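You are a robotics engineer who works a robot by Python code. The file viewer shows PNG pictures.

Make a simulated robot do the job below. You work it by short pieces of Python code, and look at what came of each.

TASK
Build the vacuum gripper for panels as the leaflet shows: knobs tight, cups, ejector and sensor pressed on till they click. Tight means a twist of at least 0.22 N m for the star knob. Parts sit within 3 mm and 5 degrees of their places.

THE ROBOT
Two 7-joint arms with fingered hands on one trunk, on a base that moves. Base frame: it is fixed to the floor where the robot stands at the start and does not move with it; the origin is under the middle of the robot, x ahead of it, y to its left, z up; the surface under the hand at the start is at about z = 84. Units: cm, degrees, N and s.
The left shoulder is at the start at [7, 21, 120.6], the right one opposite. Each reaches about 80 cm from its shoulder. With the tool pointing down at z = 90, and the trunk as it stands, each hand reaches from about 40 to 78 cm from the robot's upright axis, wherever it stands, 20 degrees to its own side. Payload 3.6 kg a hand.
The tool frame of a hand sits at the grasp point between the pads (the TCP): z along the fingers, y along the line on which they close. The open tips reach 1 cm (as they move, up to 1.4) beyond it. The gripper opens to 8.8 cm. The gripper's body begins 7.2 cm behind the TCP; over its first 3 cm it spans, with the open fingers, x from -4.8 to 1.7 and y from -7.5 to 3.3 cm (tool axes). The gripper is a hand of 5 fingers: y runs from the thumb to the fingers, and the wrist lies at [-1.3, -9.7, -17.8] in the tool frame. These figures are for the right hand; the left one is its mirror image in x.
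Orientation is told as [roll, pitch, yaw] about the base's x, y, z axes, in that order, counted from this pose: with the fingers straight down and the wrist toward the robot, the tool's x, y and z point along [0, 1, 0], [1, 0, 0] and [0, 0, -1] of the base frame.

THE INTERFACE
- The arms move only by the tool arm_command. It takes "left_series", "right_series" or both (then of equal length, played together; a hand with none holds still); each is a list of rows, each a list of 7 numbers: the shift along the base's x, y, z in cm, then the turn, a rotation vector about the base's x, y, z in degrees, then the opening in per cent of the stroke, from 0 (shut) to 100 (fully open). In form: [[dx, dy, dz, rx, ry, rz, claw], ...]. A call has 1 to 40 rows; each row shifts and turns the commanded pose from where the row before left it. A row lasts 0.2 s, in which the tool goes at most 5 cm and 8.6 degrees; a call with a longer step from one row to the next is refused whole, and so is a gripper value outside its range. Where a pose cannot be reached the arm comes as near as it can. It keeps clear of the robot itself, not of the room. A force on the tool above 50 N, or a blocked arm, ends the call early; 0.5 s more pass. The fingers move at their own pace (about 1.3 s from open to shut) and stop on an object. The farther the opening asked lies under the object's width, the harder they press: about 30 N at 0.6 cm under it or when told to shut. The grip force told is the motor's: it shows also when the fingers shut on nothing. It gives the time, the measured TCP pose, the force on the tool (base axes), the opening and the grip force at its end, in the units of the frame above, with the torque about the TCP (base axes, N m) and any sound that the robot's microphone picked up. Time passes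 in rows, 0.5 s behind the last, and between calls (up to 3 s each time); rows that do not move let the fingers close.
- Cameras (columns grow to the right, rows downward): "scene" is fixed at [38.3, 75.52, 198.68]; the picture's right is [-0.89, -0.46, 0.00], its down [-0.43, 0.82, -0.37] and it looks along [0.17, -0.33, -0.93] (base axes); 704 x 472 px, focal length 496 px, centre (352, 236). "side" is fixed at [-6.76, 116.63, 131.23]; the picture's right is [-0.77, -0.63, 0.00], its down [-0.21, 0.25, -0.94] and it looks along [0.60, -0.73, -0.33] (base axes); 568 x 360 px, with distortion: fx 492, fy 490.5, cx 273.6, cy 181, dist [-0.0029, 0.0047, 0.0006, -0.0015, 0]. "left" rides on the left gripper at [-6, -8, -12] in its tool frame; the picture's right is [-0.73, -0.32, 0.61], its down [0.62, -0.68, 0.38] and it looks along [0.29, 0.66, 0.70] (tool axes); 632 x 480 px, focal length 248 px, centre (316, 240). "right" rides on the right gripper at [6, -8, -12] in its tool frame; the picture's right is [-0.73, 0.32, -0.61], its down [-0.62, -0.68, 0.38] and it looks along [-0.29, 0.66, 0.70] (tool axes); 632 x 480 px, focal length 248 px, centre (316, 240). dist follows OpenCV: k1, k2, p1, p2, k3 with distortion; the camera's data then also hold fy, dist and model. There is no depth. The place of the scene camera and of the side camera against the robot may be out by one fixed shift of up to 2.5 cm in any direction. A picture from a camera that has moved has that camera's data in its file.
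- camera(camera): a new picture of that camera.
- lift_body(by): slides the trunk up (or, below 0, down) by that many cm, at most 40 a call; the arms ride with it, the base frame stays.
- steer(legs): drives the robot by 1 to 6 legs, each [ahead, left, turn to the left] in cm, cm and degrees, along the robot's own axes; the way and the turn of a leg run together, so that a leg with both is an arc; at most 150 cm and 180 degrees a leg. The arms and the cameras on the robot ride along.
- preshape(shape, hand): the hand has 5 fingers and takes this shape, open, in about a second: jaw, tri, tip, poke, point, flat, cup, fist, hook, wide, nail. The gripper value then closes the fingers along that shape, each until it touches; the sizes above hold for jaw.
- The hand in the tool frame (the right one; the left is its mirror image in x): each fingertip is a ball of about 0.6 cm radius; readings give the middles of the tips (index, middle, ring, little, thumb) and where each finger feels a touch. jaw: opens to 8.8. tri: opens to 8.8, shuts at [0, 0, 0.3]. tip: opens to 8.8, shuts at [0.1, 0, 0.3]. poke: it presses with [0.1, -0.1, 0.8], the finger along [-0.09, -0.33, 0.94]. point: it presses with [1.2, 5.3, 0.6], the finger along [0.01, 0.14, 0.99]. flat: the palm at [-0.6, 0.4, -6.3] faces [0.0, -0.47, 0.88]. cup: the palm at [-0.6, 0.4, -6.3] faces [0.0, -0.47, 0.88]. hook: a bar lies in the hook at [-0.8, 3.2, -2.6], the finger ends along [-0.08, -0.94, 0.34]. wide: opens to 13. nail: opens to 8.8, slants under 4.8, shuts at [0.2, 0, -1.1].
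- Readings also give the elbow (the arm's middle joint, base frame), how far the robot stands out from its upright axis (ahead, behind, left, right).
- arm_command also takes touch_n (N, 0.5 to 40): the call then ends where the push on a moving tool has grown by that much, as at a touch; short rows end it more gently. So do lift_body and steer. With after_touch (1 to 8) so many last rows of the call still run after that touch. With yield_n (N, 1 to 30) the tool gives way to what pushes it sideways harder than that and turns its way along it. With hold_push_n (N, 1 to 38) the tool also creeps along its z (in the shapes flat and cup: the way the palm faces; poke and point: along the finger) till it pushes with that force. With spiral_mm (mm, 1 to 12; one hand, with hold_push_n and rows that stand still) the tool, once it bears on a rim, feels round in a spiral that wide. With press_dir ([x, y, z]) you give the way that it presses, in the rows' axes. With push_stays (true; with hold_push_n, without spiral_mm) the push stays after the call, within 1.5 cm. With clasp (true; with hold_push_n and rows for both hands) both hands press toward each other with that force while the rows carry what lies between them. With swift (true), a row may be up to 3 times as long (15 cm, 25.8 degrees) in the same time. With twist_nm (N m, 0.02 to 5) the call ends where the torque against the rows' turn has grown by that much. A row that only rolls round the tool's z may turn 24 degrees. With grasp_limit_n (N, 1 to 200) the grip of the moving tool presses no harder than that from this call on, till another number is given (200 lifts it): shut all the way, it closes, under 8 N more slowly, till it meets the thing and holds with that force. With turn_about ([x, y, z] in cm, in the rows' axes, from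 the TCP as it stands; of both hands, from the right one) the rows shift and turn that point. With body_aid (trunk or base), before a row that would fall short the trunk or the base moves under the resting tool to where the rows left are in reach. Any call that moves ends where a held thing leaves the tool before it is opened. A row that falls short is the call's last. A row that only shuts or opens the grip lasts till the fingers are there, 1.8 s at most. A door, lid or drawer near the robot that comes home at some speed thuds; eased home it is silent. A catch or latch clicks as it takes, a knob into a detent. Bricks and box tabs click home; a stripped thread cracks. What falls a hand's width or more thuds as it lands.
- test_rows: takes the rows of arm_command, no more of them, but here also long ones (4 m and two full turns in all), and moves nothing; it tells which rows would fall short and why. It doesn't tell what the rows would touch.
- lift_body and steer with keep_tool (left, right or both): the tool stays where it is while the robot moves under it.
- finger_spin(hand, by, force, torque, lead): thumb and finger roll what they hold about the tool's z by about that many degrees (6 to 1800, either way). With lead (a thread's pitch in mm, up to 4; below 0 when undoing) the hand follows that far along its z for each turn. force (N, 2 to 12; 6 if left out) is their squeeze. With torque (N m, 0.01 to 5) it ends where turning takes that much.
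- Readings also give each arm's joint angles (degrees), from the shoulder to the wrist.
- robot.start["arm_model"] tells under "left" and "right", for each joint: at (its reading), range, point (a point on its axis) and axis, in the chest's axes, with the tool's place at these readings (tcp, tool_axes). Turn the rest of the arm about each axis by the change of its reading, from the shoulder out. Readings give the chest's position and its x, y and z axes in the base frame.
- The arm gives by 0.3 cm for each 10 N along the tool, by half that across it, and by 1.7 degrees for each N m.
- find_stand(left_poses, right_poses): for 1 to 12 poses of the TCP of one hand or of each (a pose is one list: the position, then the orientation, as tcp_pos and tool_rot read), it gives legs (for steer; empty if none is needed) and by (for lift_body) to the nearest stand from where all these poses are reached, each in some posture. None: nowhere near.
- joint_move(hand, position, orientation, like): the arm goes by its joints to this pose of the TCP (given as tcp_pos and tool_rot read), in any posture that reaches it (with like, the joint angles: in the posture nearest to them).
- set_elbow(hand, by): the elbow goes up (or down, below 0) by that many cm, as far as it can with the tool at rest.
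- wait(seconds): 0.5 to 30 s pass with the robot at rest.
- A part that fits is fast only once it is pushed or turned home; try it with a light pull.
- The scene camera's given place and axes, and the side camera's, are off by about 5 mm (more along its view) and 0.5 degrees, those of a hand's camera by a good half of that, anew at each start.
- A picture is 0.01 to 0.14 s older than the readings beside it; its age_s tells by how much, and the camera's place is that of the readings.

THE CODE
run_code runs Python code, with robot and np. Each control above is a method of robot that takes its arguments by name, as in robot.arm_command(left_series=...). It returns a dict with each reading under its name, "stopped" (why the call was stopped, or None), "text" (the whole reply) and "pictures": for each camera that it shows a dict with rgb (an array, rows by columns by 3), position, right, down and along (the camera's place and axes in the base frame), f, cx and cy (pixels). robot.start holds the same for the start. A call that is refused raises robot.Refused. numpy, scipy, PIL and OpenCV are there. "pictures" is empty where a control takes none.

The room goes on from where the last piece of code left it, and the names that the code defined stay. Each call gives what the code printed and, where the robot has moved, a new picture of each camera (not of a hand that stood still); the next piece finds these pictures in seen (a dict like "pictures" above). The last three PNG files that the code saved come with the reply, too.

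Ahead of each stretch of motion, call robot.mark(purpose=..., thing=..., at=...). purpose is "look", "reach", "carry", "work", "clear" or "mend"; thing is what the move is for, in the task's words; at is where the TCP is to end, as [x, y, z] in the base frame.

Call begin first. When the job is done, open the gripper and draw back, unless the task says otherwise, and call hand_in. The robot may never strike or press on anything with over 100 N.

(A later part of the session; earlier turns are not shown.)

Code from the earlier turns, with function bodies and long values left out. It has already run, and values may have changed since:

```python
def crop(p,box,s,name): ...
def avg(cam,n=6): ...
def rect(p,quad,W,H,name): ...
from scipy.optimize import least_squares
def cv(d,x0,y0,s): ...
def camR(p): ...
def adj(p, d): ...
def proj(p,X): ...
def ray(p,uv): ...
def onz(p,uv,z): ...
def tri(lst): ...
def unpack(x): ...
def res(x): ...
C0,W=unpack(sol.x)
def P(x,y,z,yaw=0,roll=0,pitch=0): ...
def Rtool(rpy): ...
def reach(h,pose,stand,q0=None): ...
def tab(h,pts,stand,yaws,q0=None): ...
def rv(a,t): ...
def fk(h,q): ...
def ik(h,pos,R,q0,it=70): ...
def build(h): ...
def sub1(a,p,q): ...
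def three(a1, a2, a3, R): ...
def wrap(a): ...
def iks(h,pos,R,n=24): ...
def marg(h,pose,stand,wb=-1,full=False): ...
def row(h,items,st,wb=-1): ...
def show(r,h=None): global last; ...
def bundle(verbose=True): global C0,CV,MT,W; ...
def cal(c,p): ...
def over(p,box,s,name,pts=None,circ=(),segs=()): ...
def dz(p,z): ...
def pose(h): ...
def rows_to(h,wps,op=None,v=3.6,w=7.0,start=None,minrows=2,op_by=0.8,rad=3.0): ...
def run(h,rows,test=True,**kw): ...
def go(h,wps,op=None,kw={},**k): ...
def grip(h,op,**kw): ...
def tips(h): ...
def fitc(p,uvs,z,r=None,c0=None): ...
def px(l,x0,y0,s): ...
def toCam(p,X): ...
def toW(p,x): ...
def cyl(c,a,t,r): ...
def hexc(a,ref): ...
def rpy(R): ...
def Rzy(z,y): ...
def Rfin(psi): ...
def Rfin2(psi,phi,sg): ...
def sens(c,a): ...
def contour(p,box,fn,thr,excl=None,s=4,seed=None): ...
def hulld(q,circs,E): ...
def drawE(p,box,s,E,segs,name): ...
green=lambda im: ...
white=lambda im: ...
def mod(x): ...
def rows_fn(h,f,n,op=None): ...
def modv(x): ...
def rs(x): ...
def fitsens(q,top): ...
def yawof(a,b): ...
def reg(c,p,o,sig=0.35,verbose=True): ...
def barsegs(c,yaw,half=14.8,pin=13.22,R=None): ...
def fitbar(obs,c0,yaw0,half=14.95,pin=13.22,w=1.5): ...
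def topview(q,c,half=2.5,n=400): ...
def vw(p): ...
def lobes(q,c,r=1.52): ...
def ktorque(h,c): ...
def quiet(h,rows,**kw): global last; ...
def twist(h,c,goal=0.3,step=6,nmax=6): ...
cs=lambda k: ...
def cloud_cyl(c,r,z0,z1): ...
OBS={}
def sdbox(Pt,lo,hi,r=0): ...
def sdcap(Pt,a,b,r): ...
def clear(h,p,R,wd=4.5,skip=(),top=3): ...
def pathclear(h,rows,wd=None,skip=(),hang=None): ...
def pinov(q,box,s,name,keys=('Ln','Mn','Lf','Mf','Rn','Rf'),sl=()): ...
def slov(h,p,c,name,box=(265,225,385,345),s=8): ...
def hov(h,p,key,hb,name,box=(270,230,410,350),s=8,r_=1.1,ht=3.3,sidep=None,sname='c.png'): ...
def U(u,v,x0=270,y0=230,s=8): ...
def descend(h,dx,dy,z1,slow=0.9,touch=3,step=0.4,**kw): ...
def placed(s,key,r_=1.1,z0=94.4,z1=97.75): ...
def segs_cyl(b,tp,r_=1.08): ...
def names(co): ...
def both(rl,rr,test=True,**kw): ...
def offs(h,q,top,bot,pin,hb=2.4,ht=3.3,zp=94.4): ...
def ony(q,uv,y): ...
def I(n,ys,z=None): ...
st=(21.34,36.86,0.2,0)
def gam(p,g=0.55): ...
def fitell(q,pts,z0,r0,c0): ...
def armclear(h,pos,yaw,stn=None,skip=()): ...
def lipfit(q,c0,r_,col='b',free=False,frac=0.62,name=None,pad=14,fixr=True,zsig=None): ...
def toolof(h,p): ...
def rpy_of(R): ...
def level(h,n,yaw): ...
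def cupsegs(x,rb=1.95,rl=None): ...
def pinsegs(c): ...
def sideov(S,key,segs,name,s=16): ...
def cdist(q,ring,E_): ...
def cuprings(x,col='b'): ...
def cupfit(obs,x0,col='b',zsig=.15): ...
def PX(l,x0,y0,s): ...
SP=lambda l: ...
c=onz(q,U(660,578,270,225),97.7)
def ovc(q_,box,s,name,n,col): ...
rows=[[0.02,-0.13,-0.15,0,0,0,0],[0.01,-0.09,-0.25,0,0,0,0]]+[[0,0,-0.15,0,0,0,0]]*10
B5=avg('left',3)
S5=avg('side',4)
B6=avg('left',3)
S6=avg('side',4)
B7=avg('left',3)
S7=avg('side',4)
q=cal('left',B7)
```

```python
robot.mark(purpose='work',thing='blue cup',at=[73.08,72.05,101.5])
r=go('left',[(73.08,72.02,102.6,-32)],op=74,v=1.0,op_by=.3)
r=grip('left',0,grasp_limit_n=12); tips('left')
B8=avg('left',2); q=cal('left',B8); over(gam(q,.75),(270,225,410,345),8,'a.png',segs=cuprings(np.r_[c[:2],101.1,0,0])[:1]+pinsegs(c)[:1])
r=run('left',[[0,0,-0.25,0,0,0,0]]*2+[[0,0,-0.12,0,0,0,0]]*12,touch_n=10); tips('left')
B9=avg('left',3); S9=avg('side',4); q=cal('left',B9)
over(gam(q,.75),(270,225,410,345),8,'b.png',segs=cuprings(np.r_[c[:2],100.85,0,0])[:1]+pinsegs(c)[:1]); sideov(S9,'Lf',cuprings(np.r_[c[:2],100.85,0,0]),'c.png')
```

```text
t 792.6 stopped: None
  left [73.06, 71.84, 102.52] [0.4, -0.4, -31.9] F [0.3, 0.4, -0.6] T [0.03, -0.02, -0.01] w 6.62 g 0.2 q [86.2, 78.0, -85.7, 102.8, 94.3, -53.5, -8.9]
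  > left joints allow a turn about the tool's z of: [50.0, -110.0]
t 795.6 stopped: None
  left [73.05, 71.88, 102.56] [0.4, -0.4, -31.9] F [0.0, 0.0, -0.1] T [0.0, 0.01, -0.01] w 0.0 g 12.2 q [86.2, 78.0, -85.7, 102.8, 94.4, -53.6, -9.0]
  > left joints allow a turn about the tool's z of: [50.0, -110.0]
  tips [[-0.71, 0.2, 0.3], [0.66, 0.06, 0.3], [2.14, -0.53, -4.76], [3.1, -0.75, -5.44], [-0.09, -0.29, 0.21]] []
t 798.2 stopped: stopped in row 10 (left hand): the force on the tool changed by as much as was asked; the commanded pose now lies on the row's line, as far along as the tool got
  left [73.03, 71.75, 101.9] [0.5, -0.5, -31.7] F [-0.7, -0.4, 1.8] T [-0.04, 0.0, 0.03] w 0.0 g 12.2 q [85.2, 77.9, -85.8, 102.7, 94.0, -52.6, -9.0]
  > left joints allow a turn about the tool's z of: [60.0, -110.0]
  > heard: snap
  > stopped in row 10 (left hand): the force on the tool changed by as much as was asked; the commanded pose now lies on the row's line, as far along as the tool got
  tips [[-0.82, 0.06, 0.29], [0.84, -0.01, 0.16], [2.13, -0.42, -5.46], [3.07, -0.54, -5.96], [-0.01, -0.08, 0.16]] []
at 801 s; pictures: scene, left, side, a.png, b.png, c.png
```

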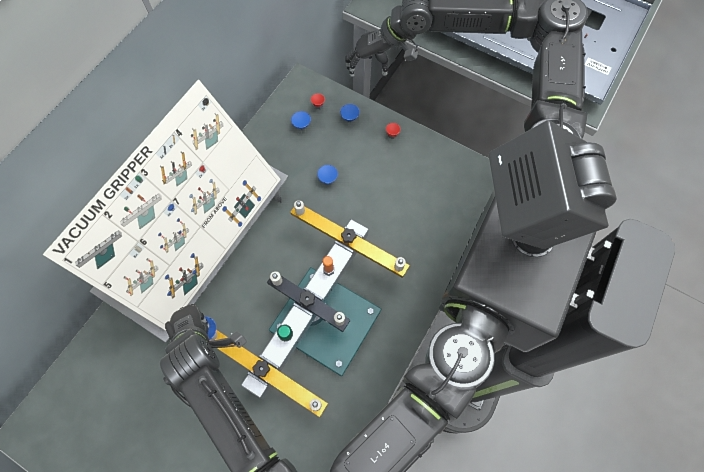

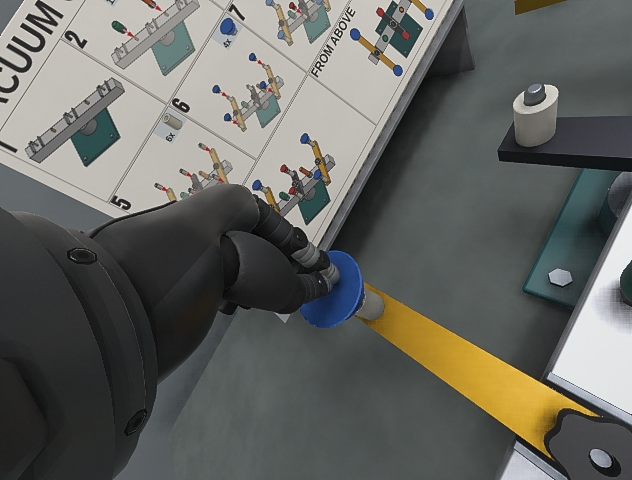

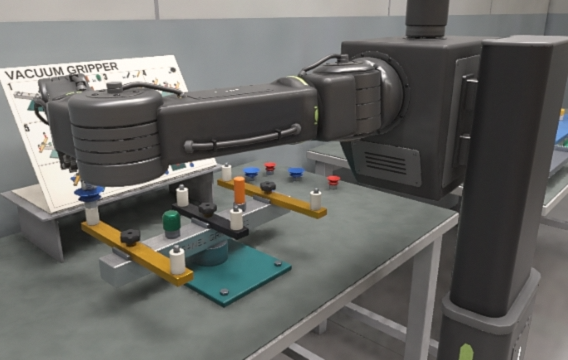

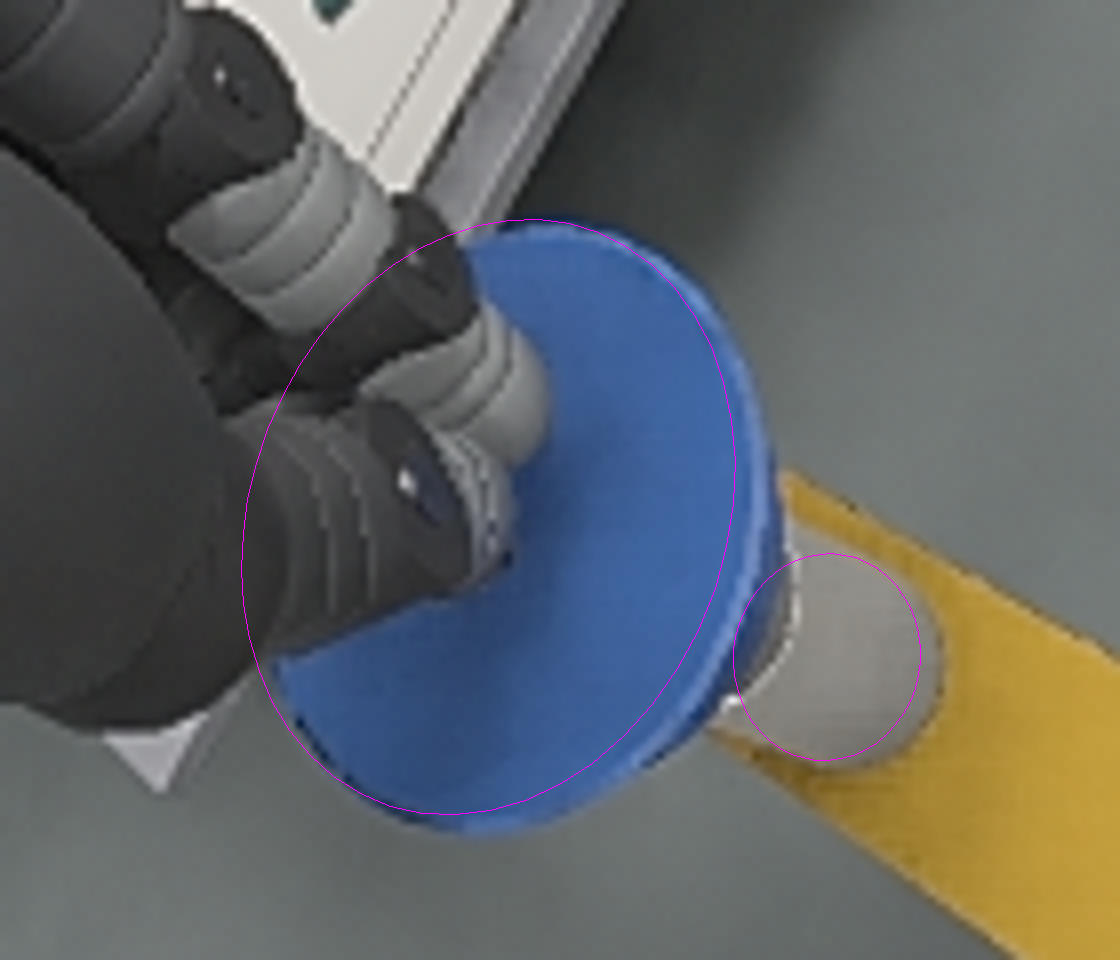

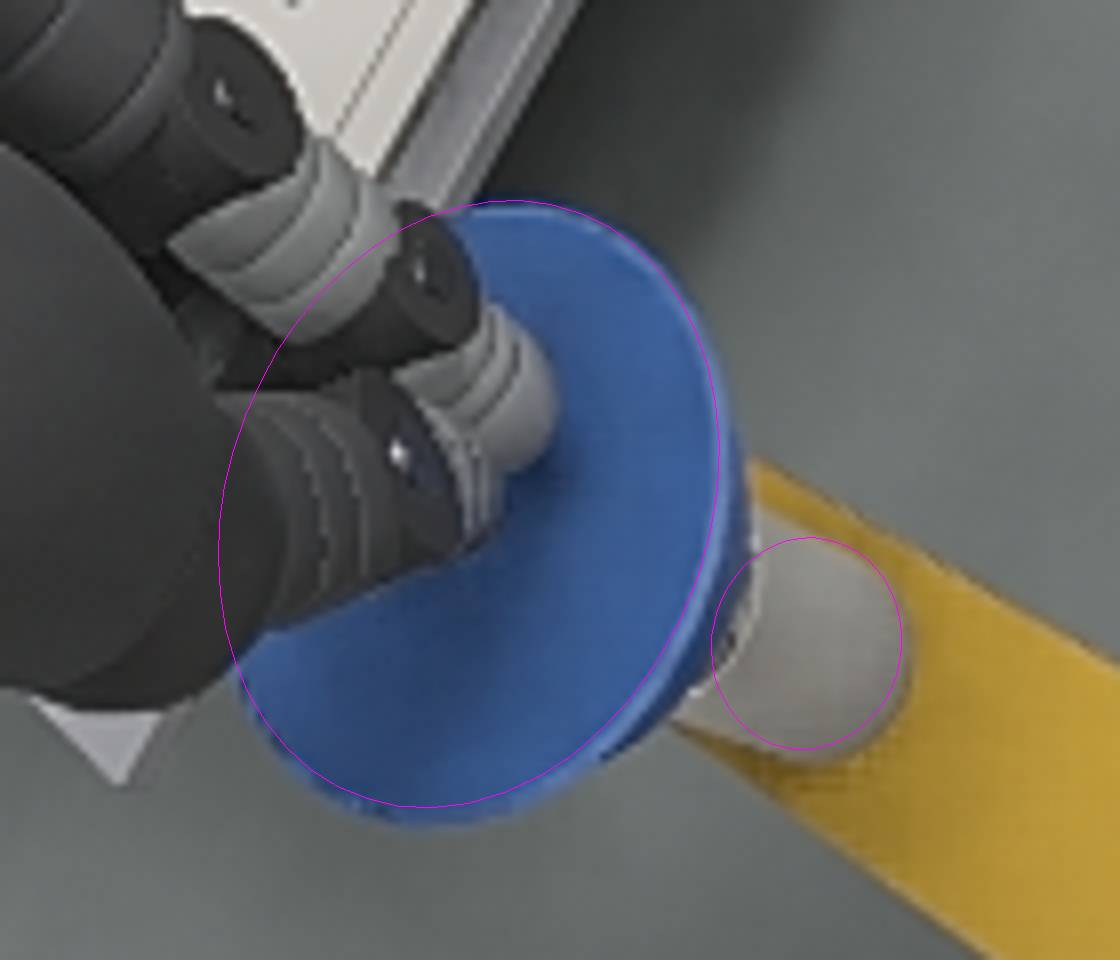

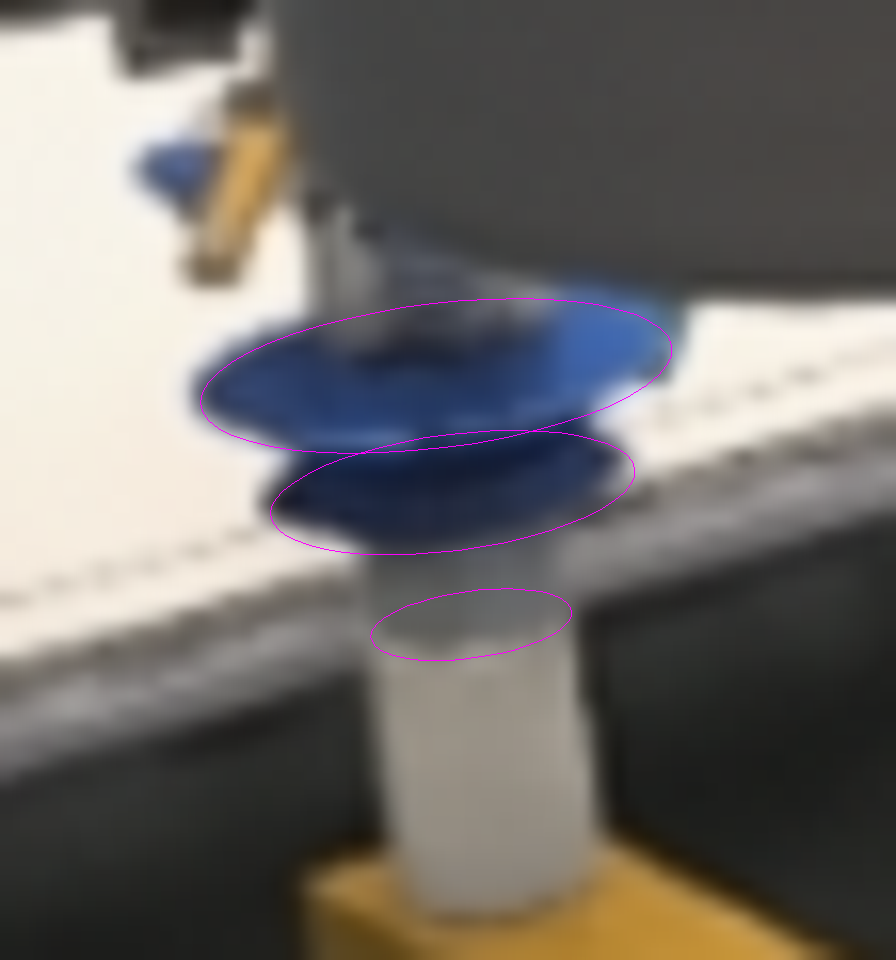

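```python
def pulltest(h,cxy,zlip=101.0,op=72,g=6):
    p=pose(h)[0]; d=np.r_[cxy,zlip-0.55]-p-[0,0,.4]
    rows=[[0,0,.25,0,0,0,0],[0,0,.15,0,0,0,op*.4],[d[0]/2,d[1]/2,0,0,0,0,op],[d[0]/2,d[1]/2,0,0,0,0,op],[0,0,0,0,0,0,op],[0,0,0,0,0,0,op]]+[[0,0,d[2]*f,0,0,0,op] for f in (.2,.3,.3,.2)]
    r=run(h,rows,test=False,touch_n=5)
    if r['stopped']: return r
    r=grip(h,0,grasp_limit_n=g); z0=pose(h)[0][2]; tips(h)
    r=run(h,[[0,0,.08,0,0,0,0]]*4,test=False,touch_n=3); print('rose',round(pose(h)[0][2]-z0,2)); tips(h); return r
r=pulltest('left',[73.05,71.95])
B10=avg('left',2); S10=avg('side',4); q=cal('left',B10)
over(gam(q,.75),(270,225,410,345),8,'b.png',segs=pinsegs(c)[:1]); sideov(S10,'Lf',cuprings(np.r_[c[:2],100.95,0,0]),'c.png')
```

```text
t 805.1 stopped: None
  left [72.94, 72.21, 100.41] [0.4, -0.4, -31.7] F [0.4, 0.4, -0.8] T [-0.01, 0.03, 0.01] w 6.27 g 0.1 q [83.1, 78.0, -86.2, 102.4, 93.5, -50.4, -9.8]
  > left joints allow a turn about the tool's z of: [60.0, -70.0]
t 807.0 stopped: None
  left [72.98, 72.11, 100.2] [0.4, -0.4, -31.7] F [1.0, -1.1, 0.0] T [-0.01, -0.04, 0.02] w 3.92 g 5.9 q [83.1, 78.0, -86.2, 102.4, 93.4, -50.3, -9.8]
  > left joints allow a turn about the tool's z of: [60.0, -70.0]
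  tips [[-0.74, 2.55, 0.34], [0.71, 2.58, 0.38], [2.06, -0.55, -5.14], [3.0, -0.72, -5.59], [0.03, -2.64, 0.28]] [('left_touch', [[-0.71, 2.37, -0.16], [0.62, 2.24, 0.21], None, None, [0.08, -2.42, -0.59]])]
t 808.4 stopped: stopped in row 4 (left hand): the force on the tool changed by as much as was asked; the commanded pose now lies on the row's line, as far along as the tool got
  left [72.99, 72.14, 100.22] [0.4, -0.4, -31.7] F [0.5, -1.9, -0.9] T [-0.01, -0.02, 0.0] w 3.91 g 6.4 q [83.0, 78.0, -86.1, 102.3, 93.5, -50.3, -9.8]
  > left joints allow a turn about the tool's z of: [60.0, -70.0]
  > stopped in row 4 (left hand): the force on the tool changed by as much as was asked; the commanded pose now lies on the row's line, as far along as the tool got
rose 0.02
  tips [[-0.74, 2.55, 0.34], [0.71, 2.58, 0.38], [2.12, -0.38, -5.39], [3.14, -0.51, -5.85], [-0.11, -2.55, 0.24]] [('left_touch', [[-0.74, 2.35, -0.17], [0.6, 2.24, 0.13], None, None, [0.08, -2.37, -0.46]])]
at 808 s; pictures: scene, left, side, b.png, c.png
```

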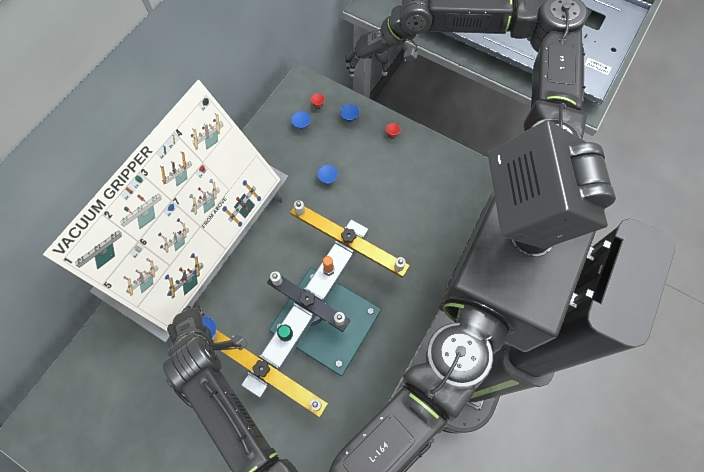

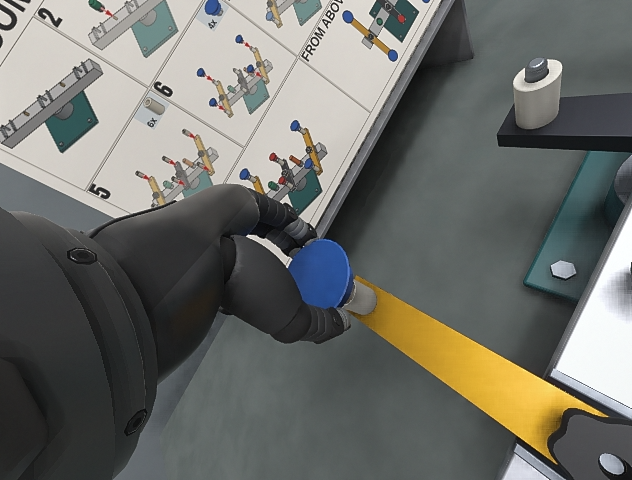

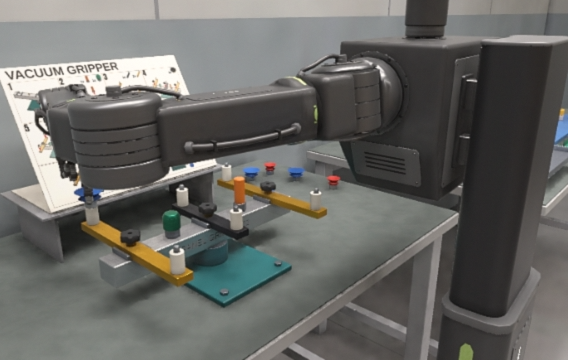

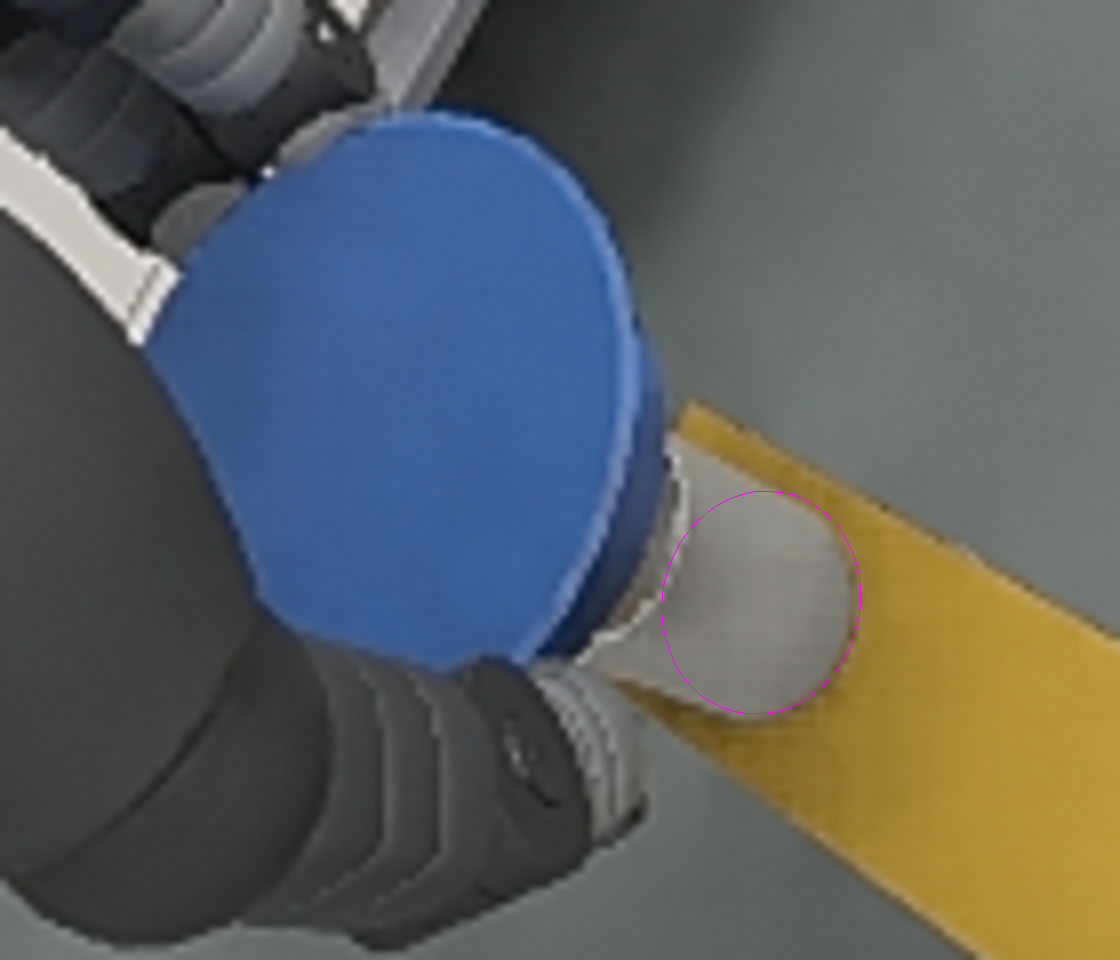

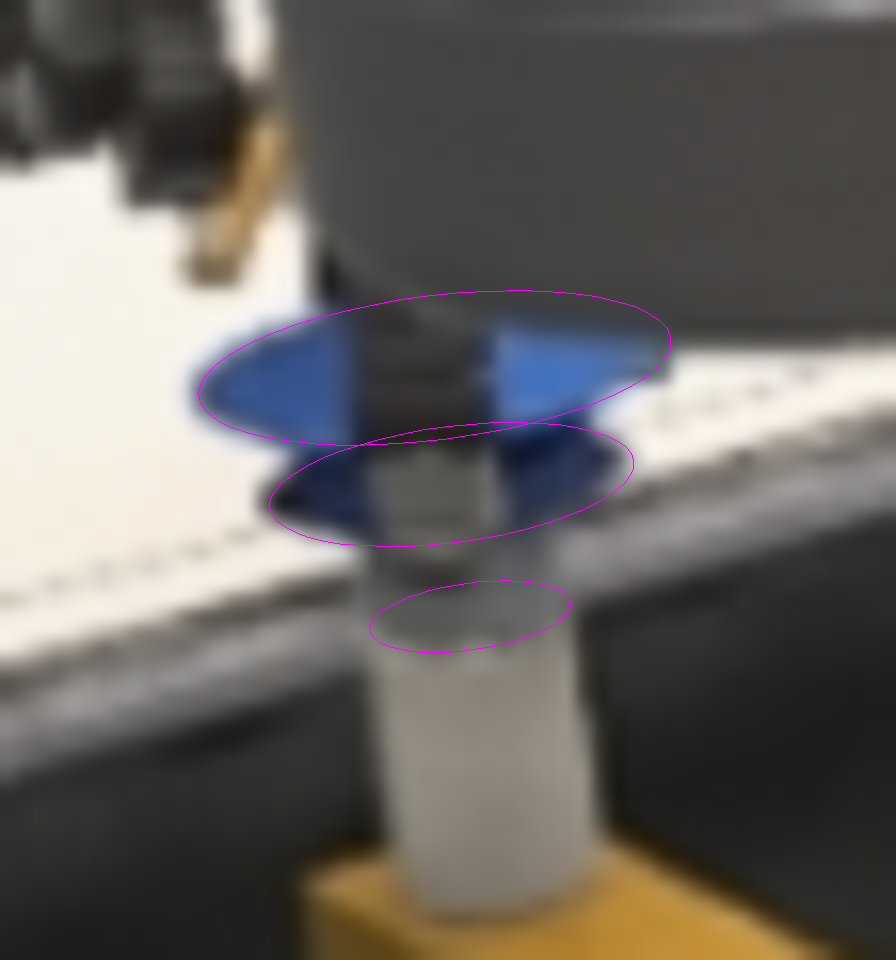

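```python
def cupplaced(s,key,r_=2.55):
    OBS.pop(s,None); OBS[key]=np.vstack([OBS[key],cloud_cyl(W[key],r_,100.9,101.0),cloud_cyl(W[key],r_*.5,100.9,101.0),cloud_cyl(W[key],r_*.78,99.4,99.5)])
cupplaced('b3','Lf')
robot.mark(purpose='clear',thing='blue cup',at=[73,72.1,104])
r=grip('left',74)
p=pose('left')[0]
robot.mark(purpose='reach',thing='blue cup',at=[72.36,23.45,87.45])
rows=rows_to('left',[(p[0],p[1],105.5,-32),(71,36,105.5,-30),(72.36,23.47,100,-30),(72.36,23.47,87.5,-30)],op=72,v=3.5,rad=3.5)
print(len(rows),pathclear('left',rows,skip=('b4',)))
r=run('left',rows); print(r['left_elbow']); tips('left')
def lipfit(q,c0,r_,col='b',free=False,frac=0.66,name=None,pad=14,zsig=None,tsig=.12):
    c0=np.array(c0,float); im=q['rgb'].astype(np.float32)
    ch=im[...,2]-im[...,0] if col=='b' else im[...,0]-im[...,2]
    from scipy.ndimage import map_coordinates
    ring=proj(q,cyl(c0,[0,0,1],0,r_))[:-1]; uc=np.ravel(proj(q,c0)); ring=np.vstack([ring,(ring+np.roll(ring,1,0))/2]); E_=[]
    for e in ring:
        dv=e-uc; L=np.linalg.norm(dv); dv/=L; s=np.arange(max(2,L-10),L+10,.1); pts=uc+s[:,None]*dv
        v=map_coordinates(ch,[pts[:,1]-.5,pts[:,0]-.5],order=1); v0=np.median(v[:25])
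        if v0<45: continue
        i=np.argmax(v<v0*frac)
        if 15<=i<=len(s)-25: E_.append(pts[i])
    E_=np.array(E_); mk=lambda x:cyl(x[:3],np.array([x[3],x[4],1.]),0,r_); x=np.r_[c0,0,0]
    for fs in (3,1.5,.8,.5,.5):
        w=1/np.sqrt(1+(cdist(q,mk(x),E_)/fs)**4)
        x=least_squares(lambda x:np.r_[w*cdist(q,mk(x),E_)/.6,(x[2]-c0[2])/(zsig or .002),x[3:5]/(tsig if free else 1e-4)],x).x
    d=cdist(q,mk(x),E_); print('lip',x[:3].round(2),'tilt deg',np.degrees(x[3:5]).round(1),'inl',int((abs(d)<.6).sum()),'/',len(d))
    if name: drawE(gam(q,.8),(int(ring[:,0].min()-pad),int(ring[:,1].min()-pad),int(ring[:,0].max()+2*pad),int(ring[:,1].max()+pad)),7,E_,cuprings(x,col),name)
    return x,E_[abs(d)<.6]
B2=avg('left',3); q=cal('left',B2); t=toolof('left',B2)[0]
x_,_=lipfit(q,np.r_[W['b4'][:2],87.15],2.55,name='a.png'); print(x_[:3]-t,t)
RV6=avg('right',3); lipfit(cal('right',RV6),np.r_[W['b4'][:2],87.15],2.55,free=True); crop(RV6,(40,60,180,170),8,'b.png')
```

```text
t 810.2 stopped: None
  left [73.04, 72.24, 100.15] [0.4, -0.4, -31.7] F [-0.3, 0.5, 0.5] T [0.05, 0.0, 0.02] w 6.54 g 0.0 q [83.1, 77.9, -86.1, 102.2, 93.5, -50.5, -9.9]
  > left joints allow a turn about the tool's z of: [60.0, -70.0]
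22 [(0.6, 'Lf'), (5.3, 'barL'), (5.3, 'leaflet'), (5.9, 'Mf')]
t 815.8 stopped: None
  left [72.26, 23.34, 87.68] [-0.2, 0.1, -30.0] F [1.0, 0.5, 0.0] T [0.0, -0.01, -0.01] w 6.36 g 0.0 q [76.9, 3.4, -101.6, 83.7, 43.4, -57.2, 67.1]
  > left joints allow a turn about the tool's z of: [90.0, -60.0]
[57.89, 57.02, 113.24]
  tips [[-0.84, 3.69, 0.27], [0.68, 3.8, 0.31], [2.18, -0.66, -4.68], [3.0, -0.74, -5.15], [-0.1, -3.87, 0.32]] []
lip [72.14 23.45 87.15] tilt deg [ 0. -0.] inl 52 / 81
[-0.07  0.08 -0.51] [72.21 23.38 87.66]
lip [72.45 23.16 87.15] tilt deg [ 0.3 -1.2] inl 83 / 96
at 816 s; pictures: scene, left, side, a.png, b.png
```

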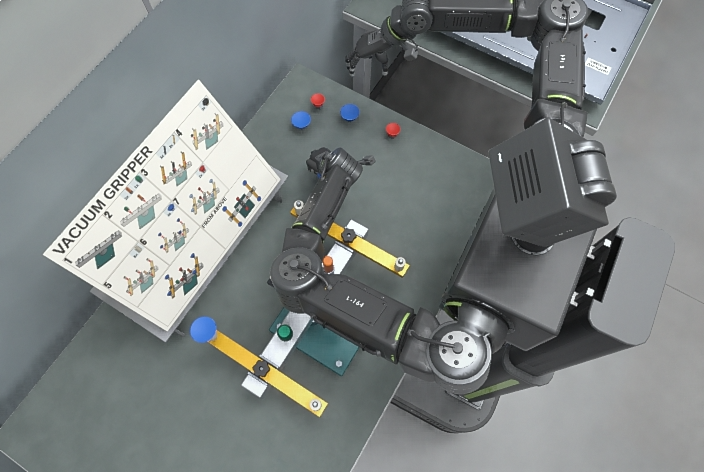

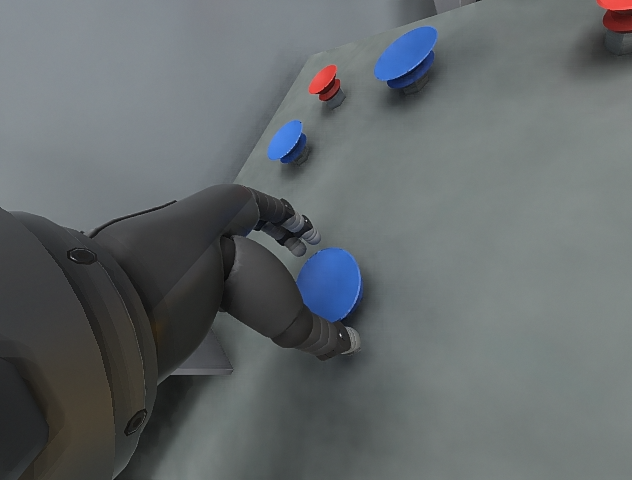

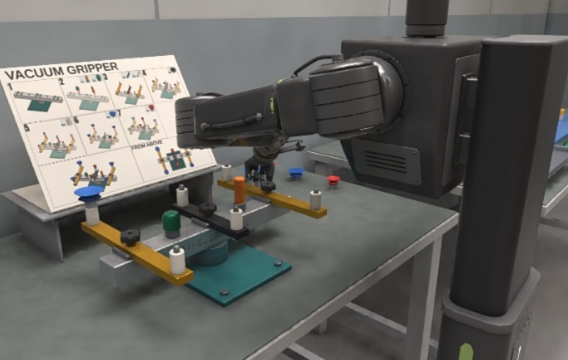

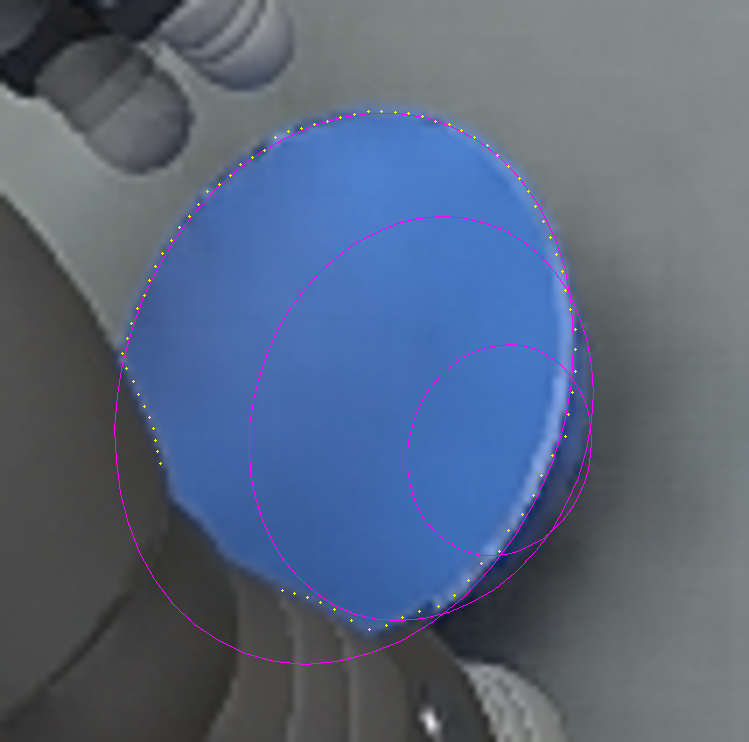

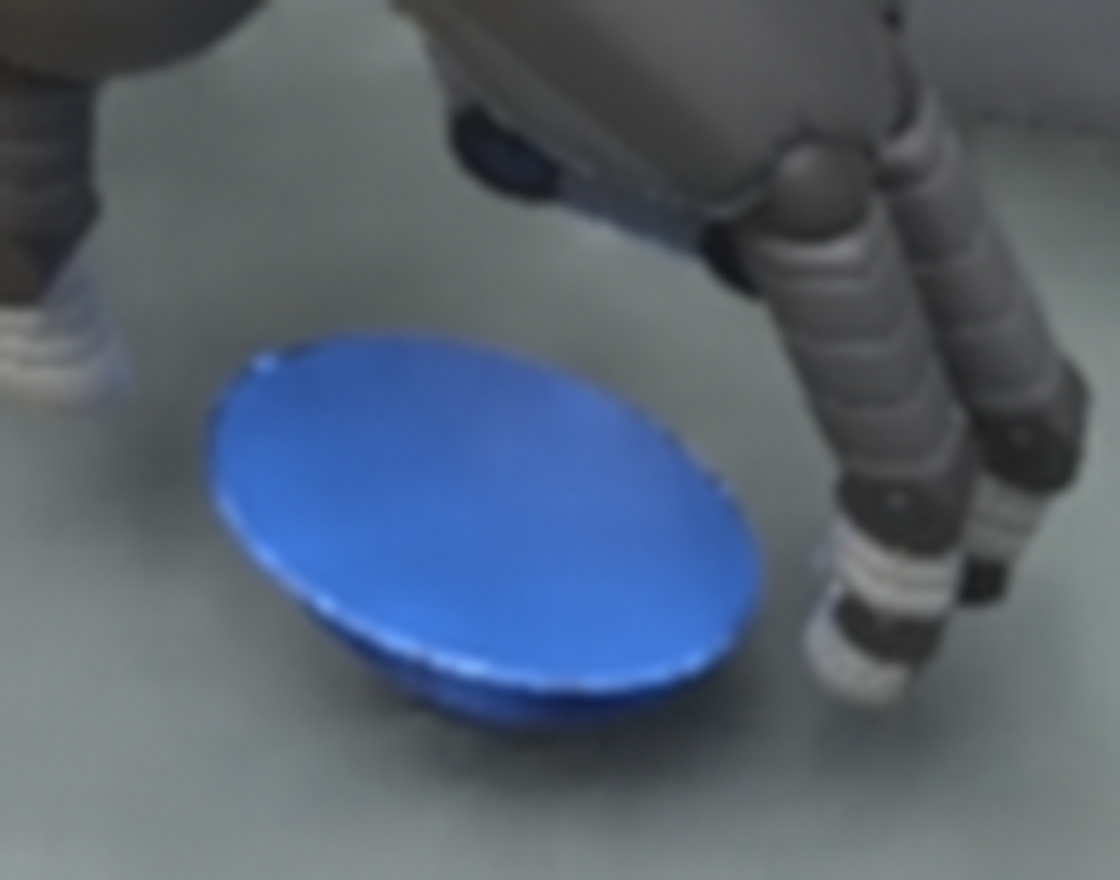

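```python
r=run('left',[[-0.02,0.07,-0.22,0,0,0,68],[0,0,0,0,0,0,66],[0,0,0,0,0,0,0]],test=False,grasp_limit_n=7.5); tips('left')
B3=avg('left',3); q=cal('left',B3); t=toolof('left',B3)[0]
x_,_=lipfit(q,np.r_[W['b4'][:2],87.15],2.55,name='a.png',free=True,zsig=.1); print(x_[:3]-t,t)
RV7=avg('right',3); lipfit(cal('right',RV7),np.r_[W['b4'][:2],87.15],2.55,free=True); crop(RV7,(40,60,180,170),8,'b.png')
```

```text
t 817.2 stopped: None
  left [72.39, 23.48, 87.71] [-0.2, 0.1, -30.0] F [0.4, -0.1, -0.4] T [0.0, 0.0, 0.03] w 4.7 g 7.7 q [76.7, 3.5, -101.7, 83.7, 43.2, -57.1, 67.1]
  > left joints allow a turn about the tool's z of: [90.0, -60.0]
  tips [[-0.67, 3.04, 0.47], [0.74, 3.01, 0.23], [2.05, -0.64, -4.78], [3.01, -0.67, -5.3], [0.02, -2.98, 0.28]] [('left_touch', [[-0.56, 2.55, 0.45], [0.71, 2.59, 0.46], None, None, [0.01, -2.43, 0.54]])]
lip [72.21 23.47 87.14] tilt deg [ 0.5 -0.5] inl 46 / 76
[-0.01 -0.03 -0.38] [72.22 23.5  87.53]
lip [72.45 23.17 87.15] tilt deg [ 0.3 -0.9] inl 70 / 96
at 817 s; pictures: scene, left, side, a.png, b.png
```

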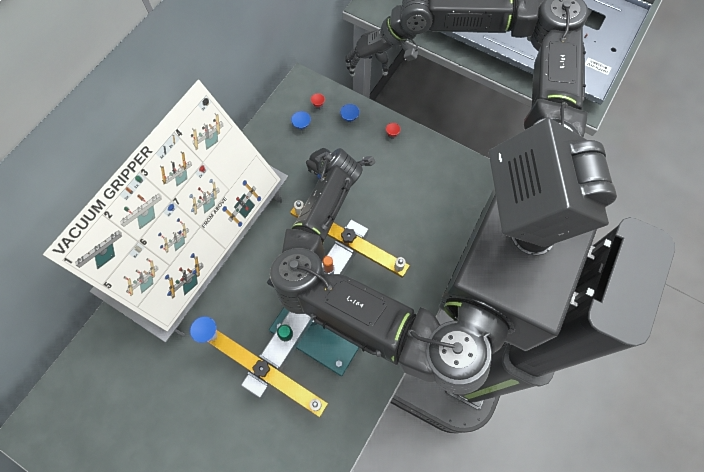

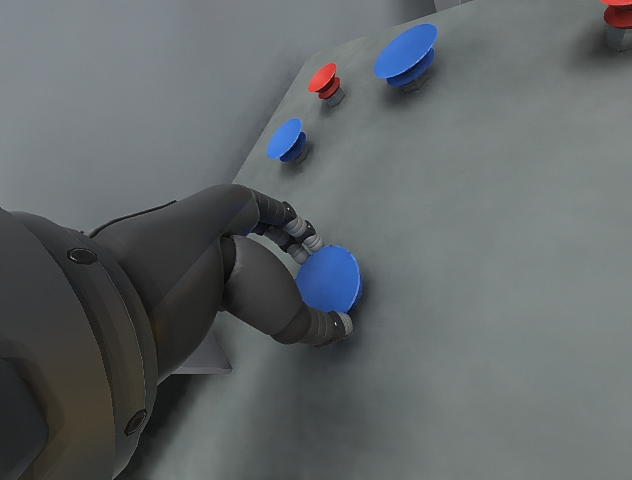

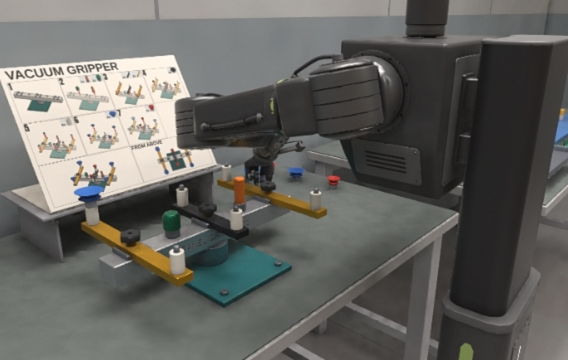

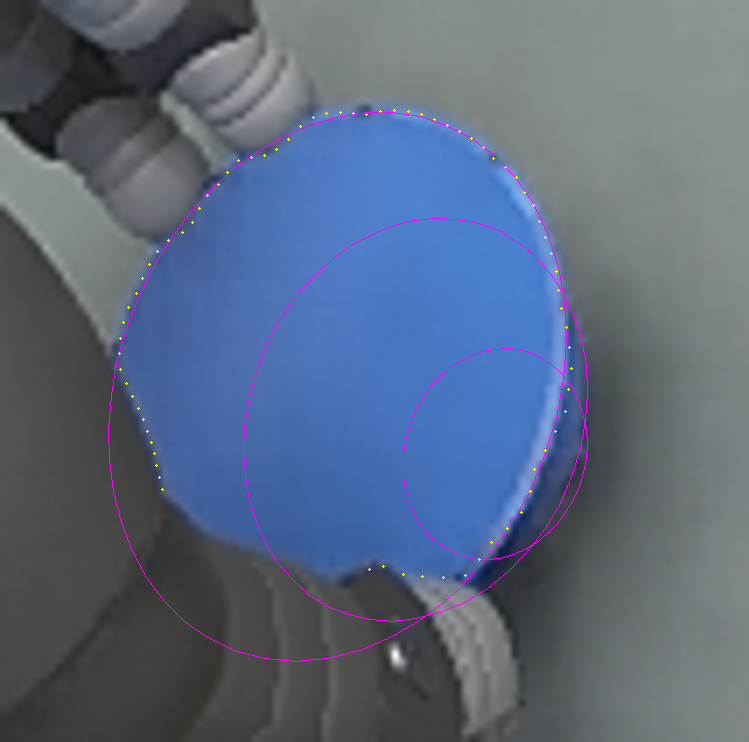

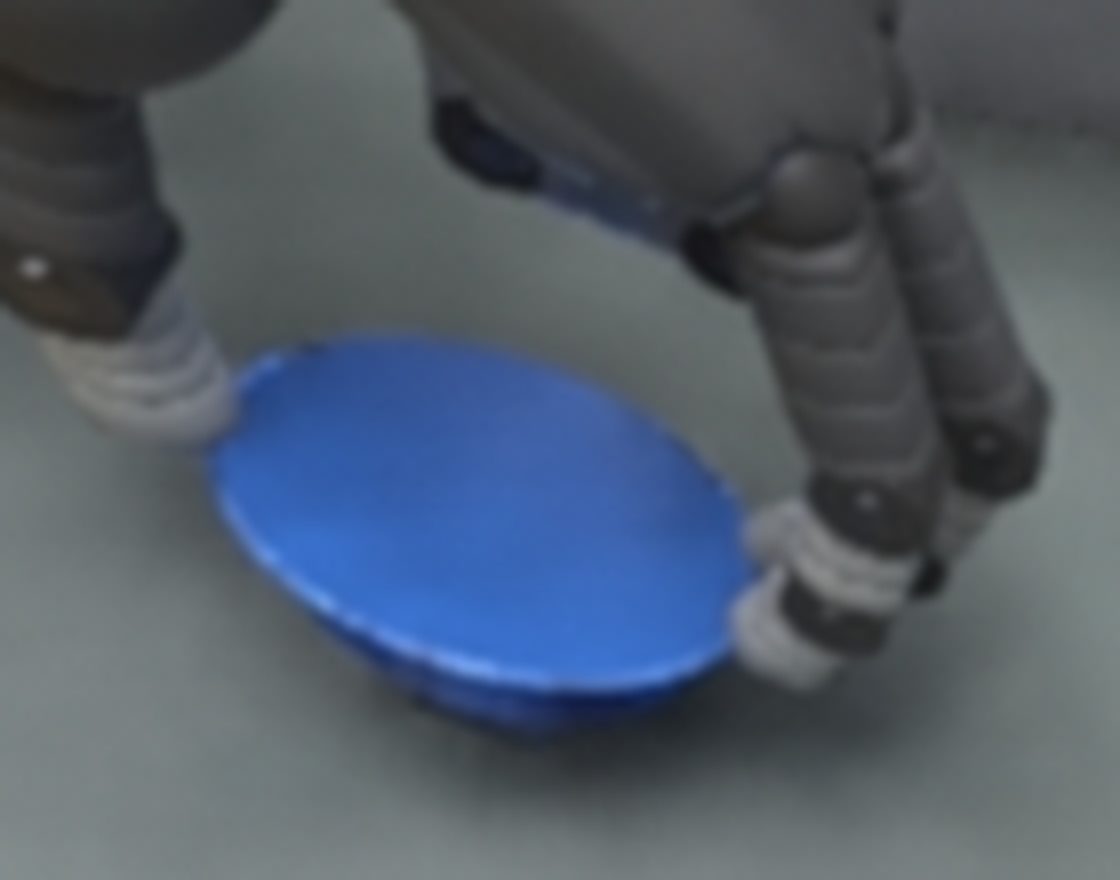

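```python
r=run('left',[[0,0,0,0,0,0,62],[0,0,-0.13,0,0,0,62],[0,0,0,0,0,0,62],[0,0,0,0,0,0,62],[0,0,0,0,0,0,0]],test=False,grasp_limit_n=7.5); tips('left')
def contacts(h,n=3):
    T=[];F=[]
    for i in range(n):
        r=robot.camera(camera=h)
        if h+'_touch' in r: T.append([t_ for t_ in r[h+'_touch'] if t_]); F.append([r[h+'_fingertips'][j] for j in (0,1,4)])
    print(T,F)
contacts('left',1)
B3=avg('left',3); q=cal('left',B3); t=toolof('left',B3)[0]
x_,_=lipfit(q,np.r_[W['b4'][:2],87.15],2.55,name='a.png',free=True,zsig=.1); print(x_[:3]-t,t)
RV7=avg('right',3); lipfit(cal('right',RV7),np.r_[W['b4'][:2],87.15],2.55,free=True); crop(RV7,(40,60,180,170),8,'b.png')
for y in (-50,-60,-70,-80,-90,-100,-110): print(y,[int(marg('left',P(46.68,73.97,z,y),st)) for z in (100.5,102,104)],armclear('left',(46.68,73.97,101),y))
```

```text
t 819.5 stopped: None
  left [72.25, 23.49, 87.33] [-0.2, 0.1, -30.0] F [0.4, 0.6, -1.4] T [-0.01, 0.01, -0.04] w 4.63 g 7.8 q [76.5, 3.5, -101.8, 83.5, 43.0, -56.9, 67.1]
  > left joints allow a turn about the tool's z of: [90.0, -60.0]
  tips [[-0.64, 2.79, 0.3], [0.82, 2.84, 0.3], [2.08, -0.69, -4.64], [3.09, -0.64, -5.17], [0.04, -3.04, 0.28]] [('left_touch', [[-0.6, 2.41, 0.16], [0.7, 2.27, 0.22], None, None, [0.1, -2.58, 0.34]])]
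[] []
lip [72.12 23.48 87.19] tilt deg [-3.   2.3] inl 55 / 74
[-0.07  0.02 -0.19] [72.2  23.45 87.38]
lip [72.36 23.34 87.15] tilt deg [-2.8  1.1] inl 80 / 96
-50 [5, 8, 8] (5, array([ 40.,  71., 146.]), [(17.3, 'Ln'), (20.6, 'barL')])
-60 [7, 6, 10] (6, array([ 37.,  73., 146.]), [(17.3, 'Ln'), (20.6, 'barL')])
-70 [9, 6, 8] (8, array([ 38.,  73., 145.]), [(17.3, 'Ln'), (20.7, 'barL')])
-80 [9, 8, 6] (9, array([ 39.,  73., 145.]), [(17.3, 'Ln'), (20.8, 'barL')])
-90 [6, 8, 8] (7, array([ 40.,  73., 145.]), [(17.3, 'Ln'), (20.8, 'barL')])
-100 [4, 5, 4] (4, array([ 41.,  72., 144.]), [(17.3, 'Ln'), (20.6, 'knobL')])
-110 [8, 6, 4] (8, array([ 51.,  63., 141.]), [(17.3, 'Ln'), (19.9, 'knobL')])
at 819 s; pictures: scene, side, a.png, b.png
```

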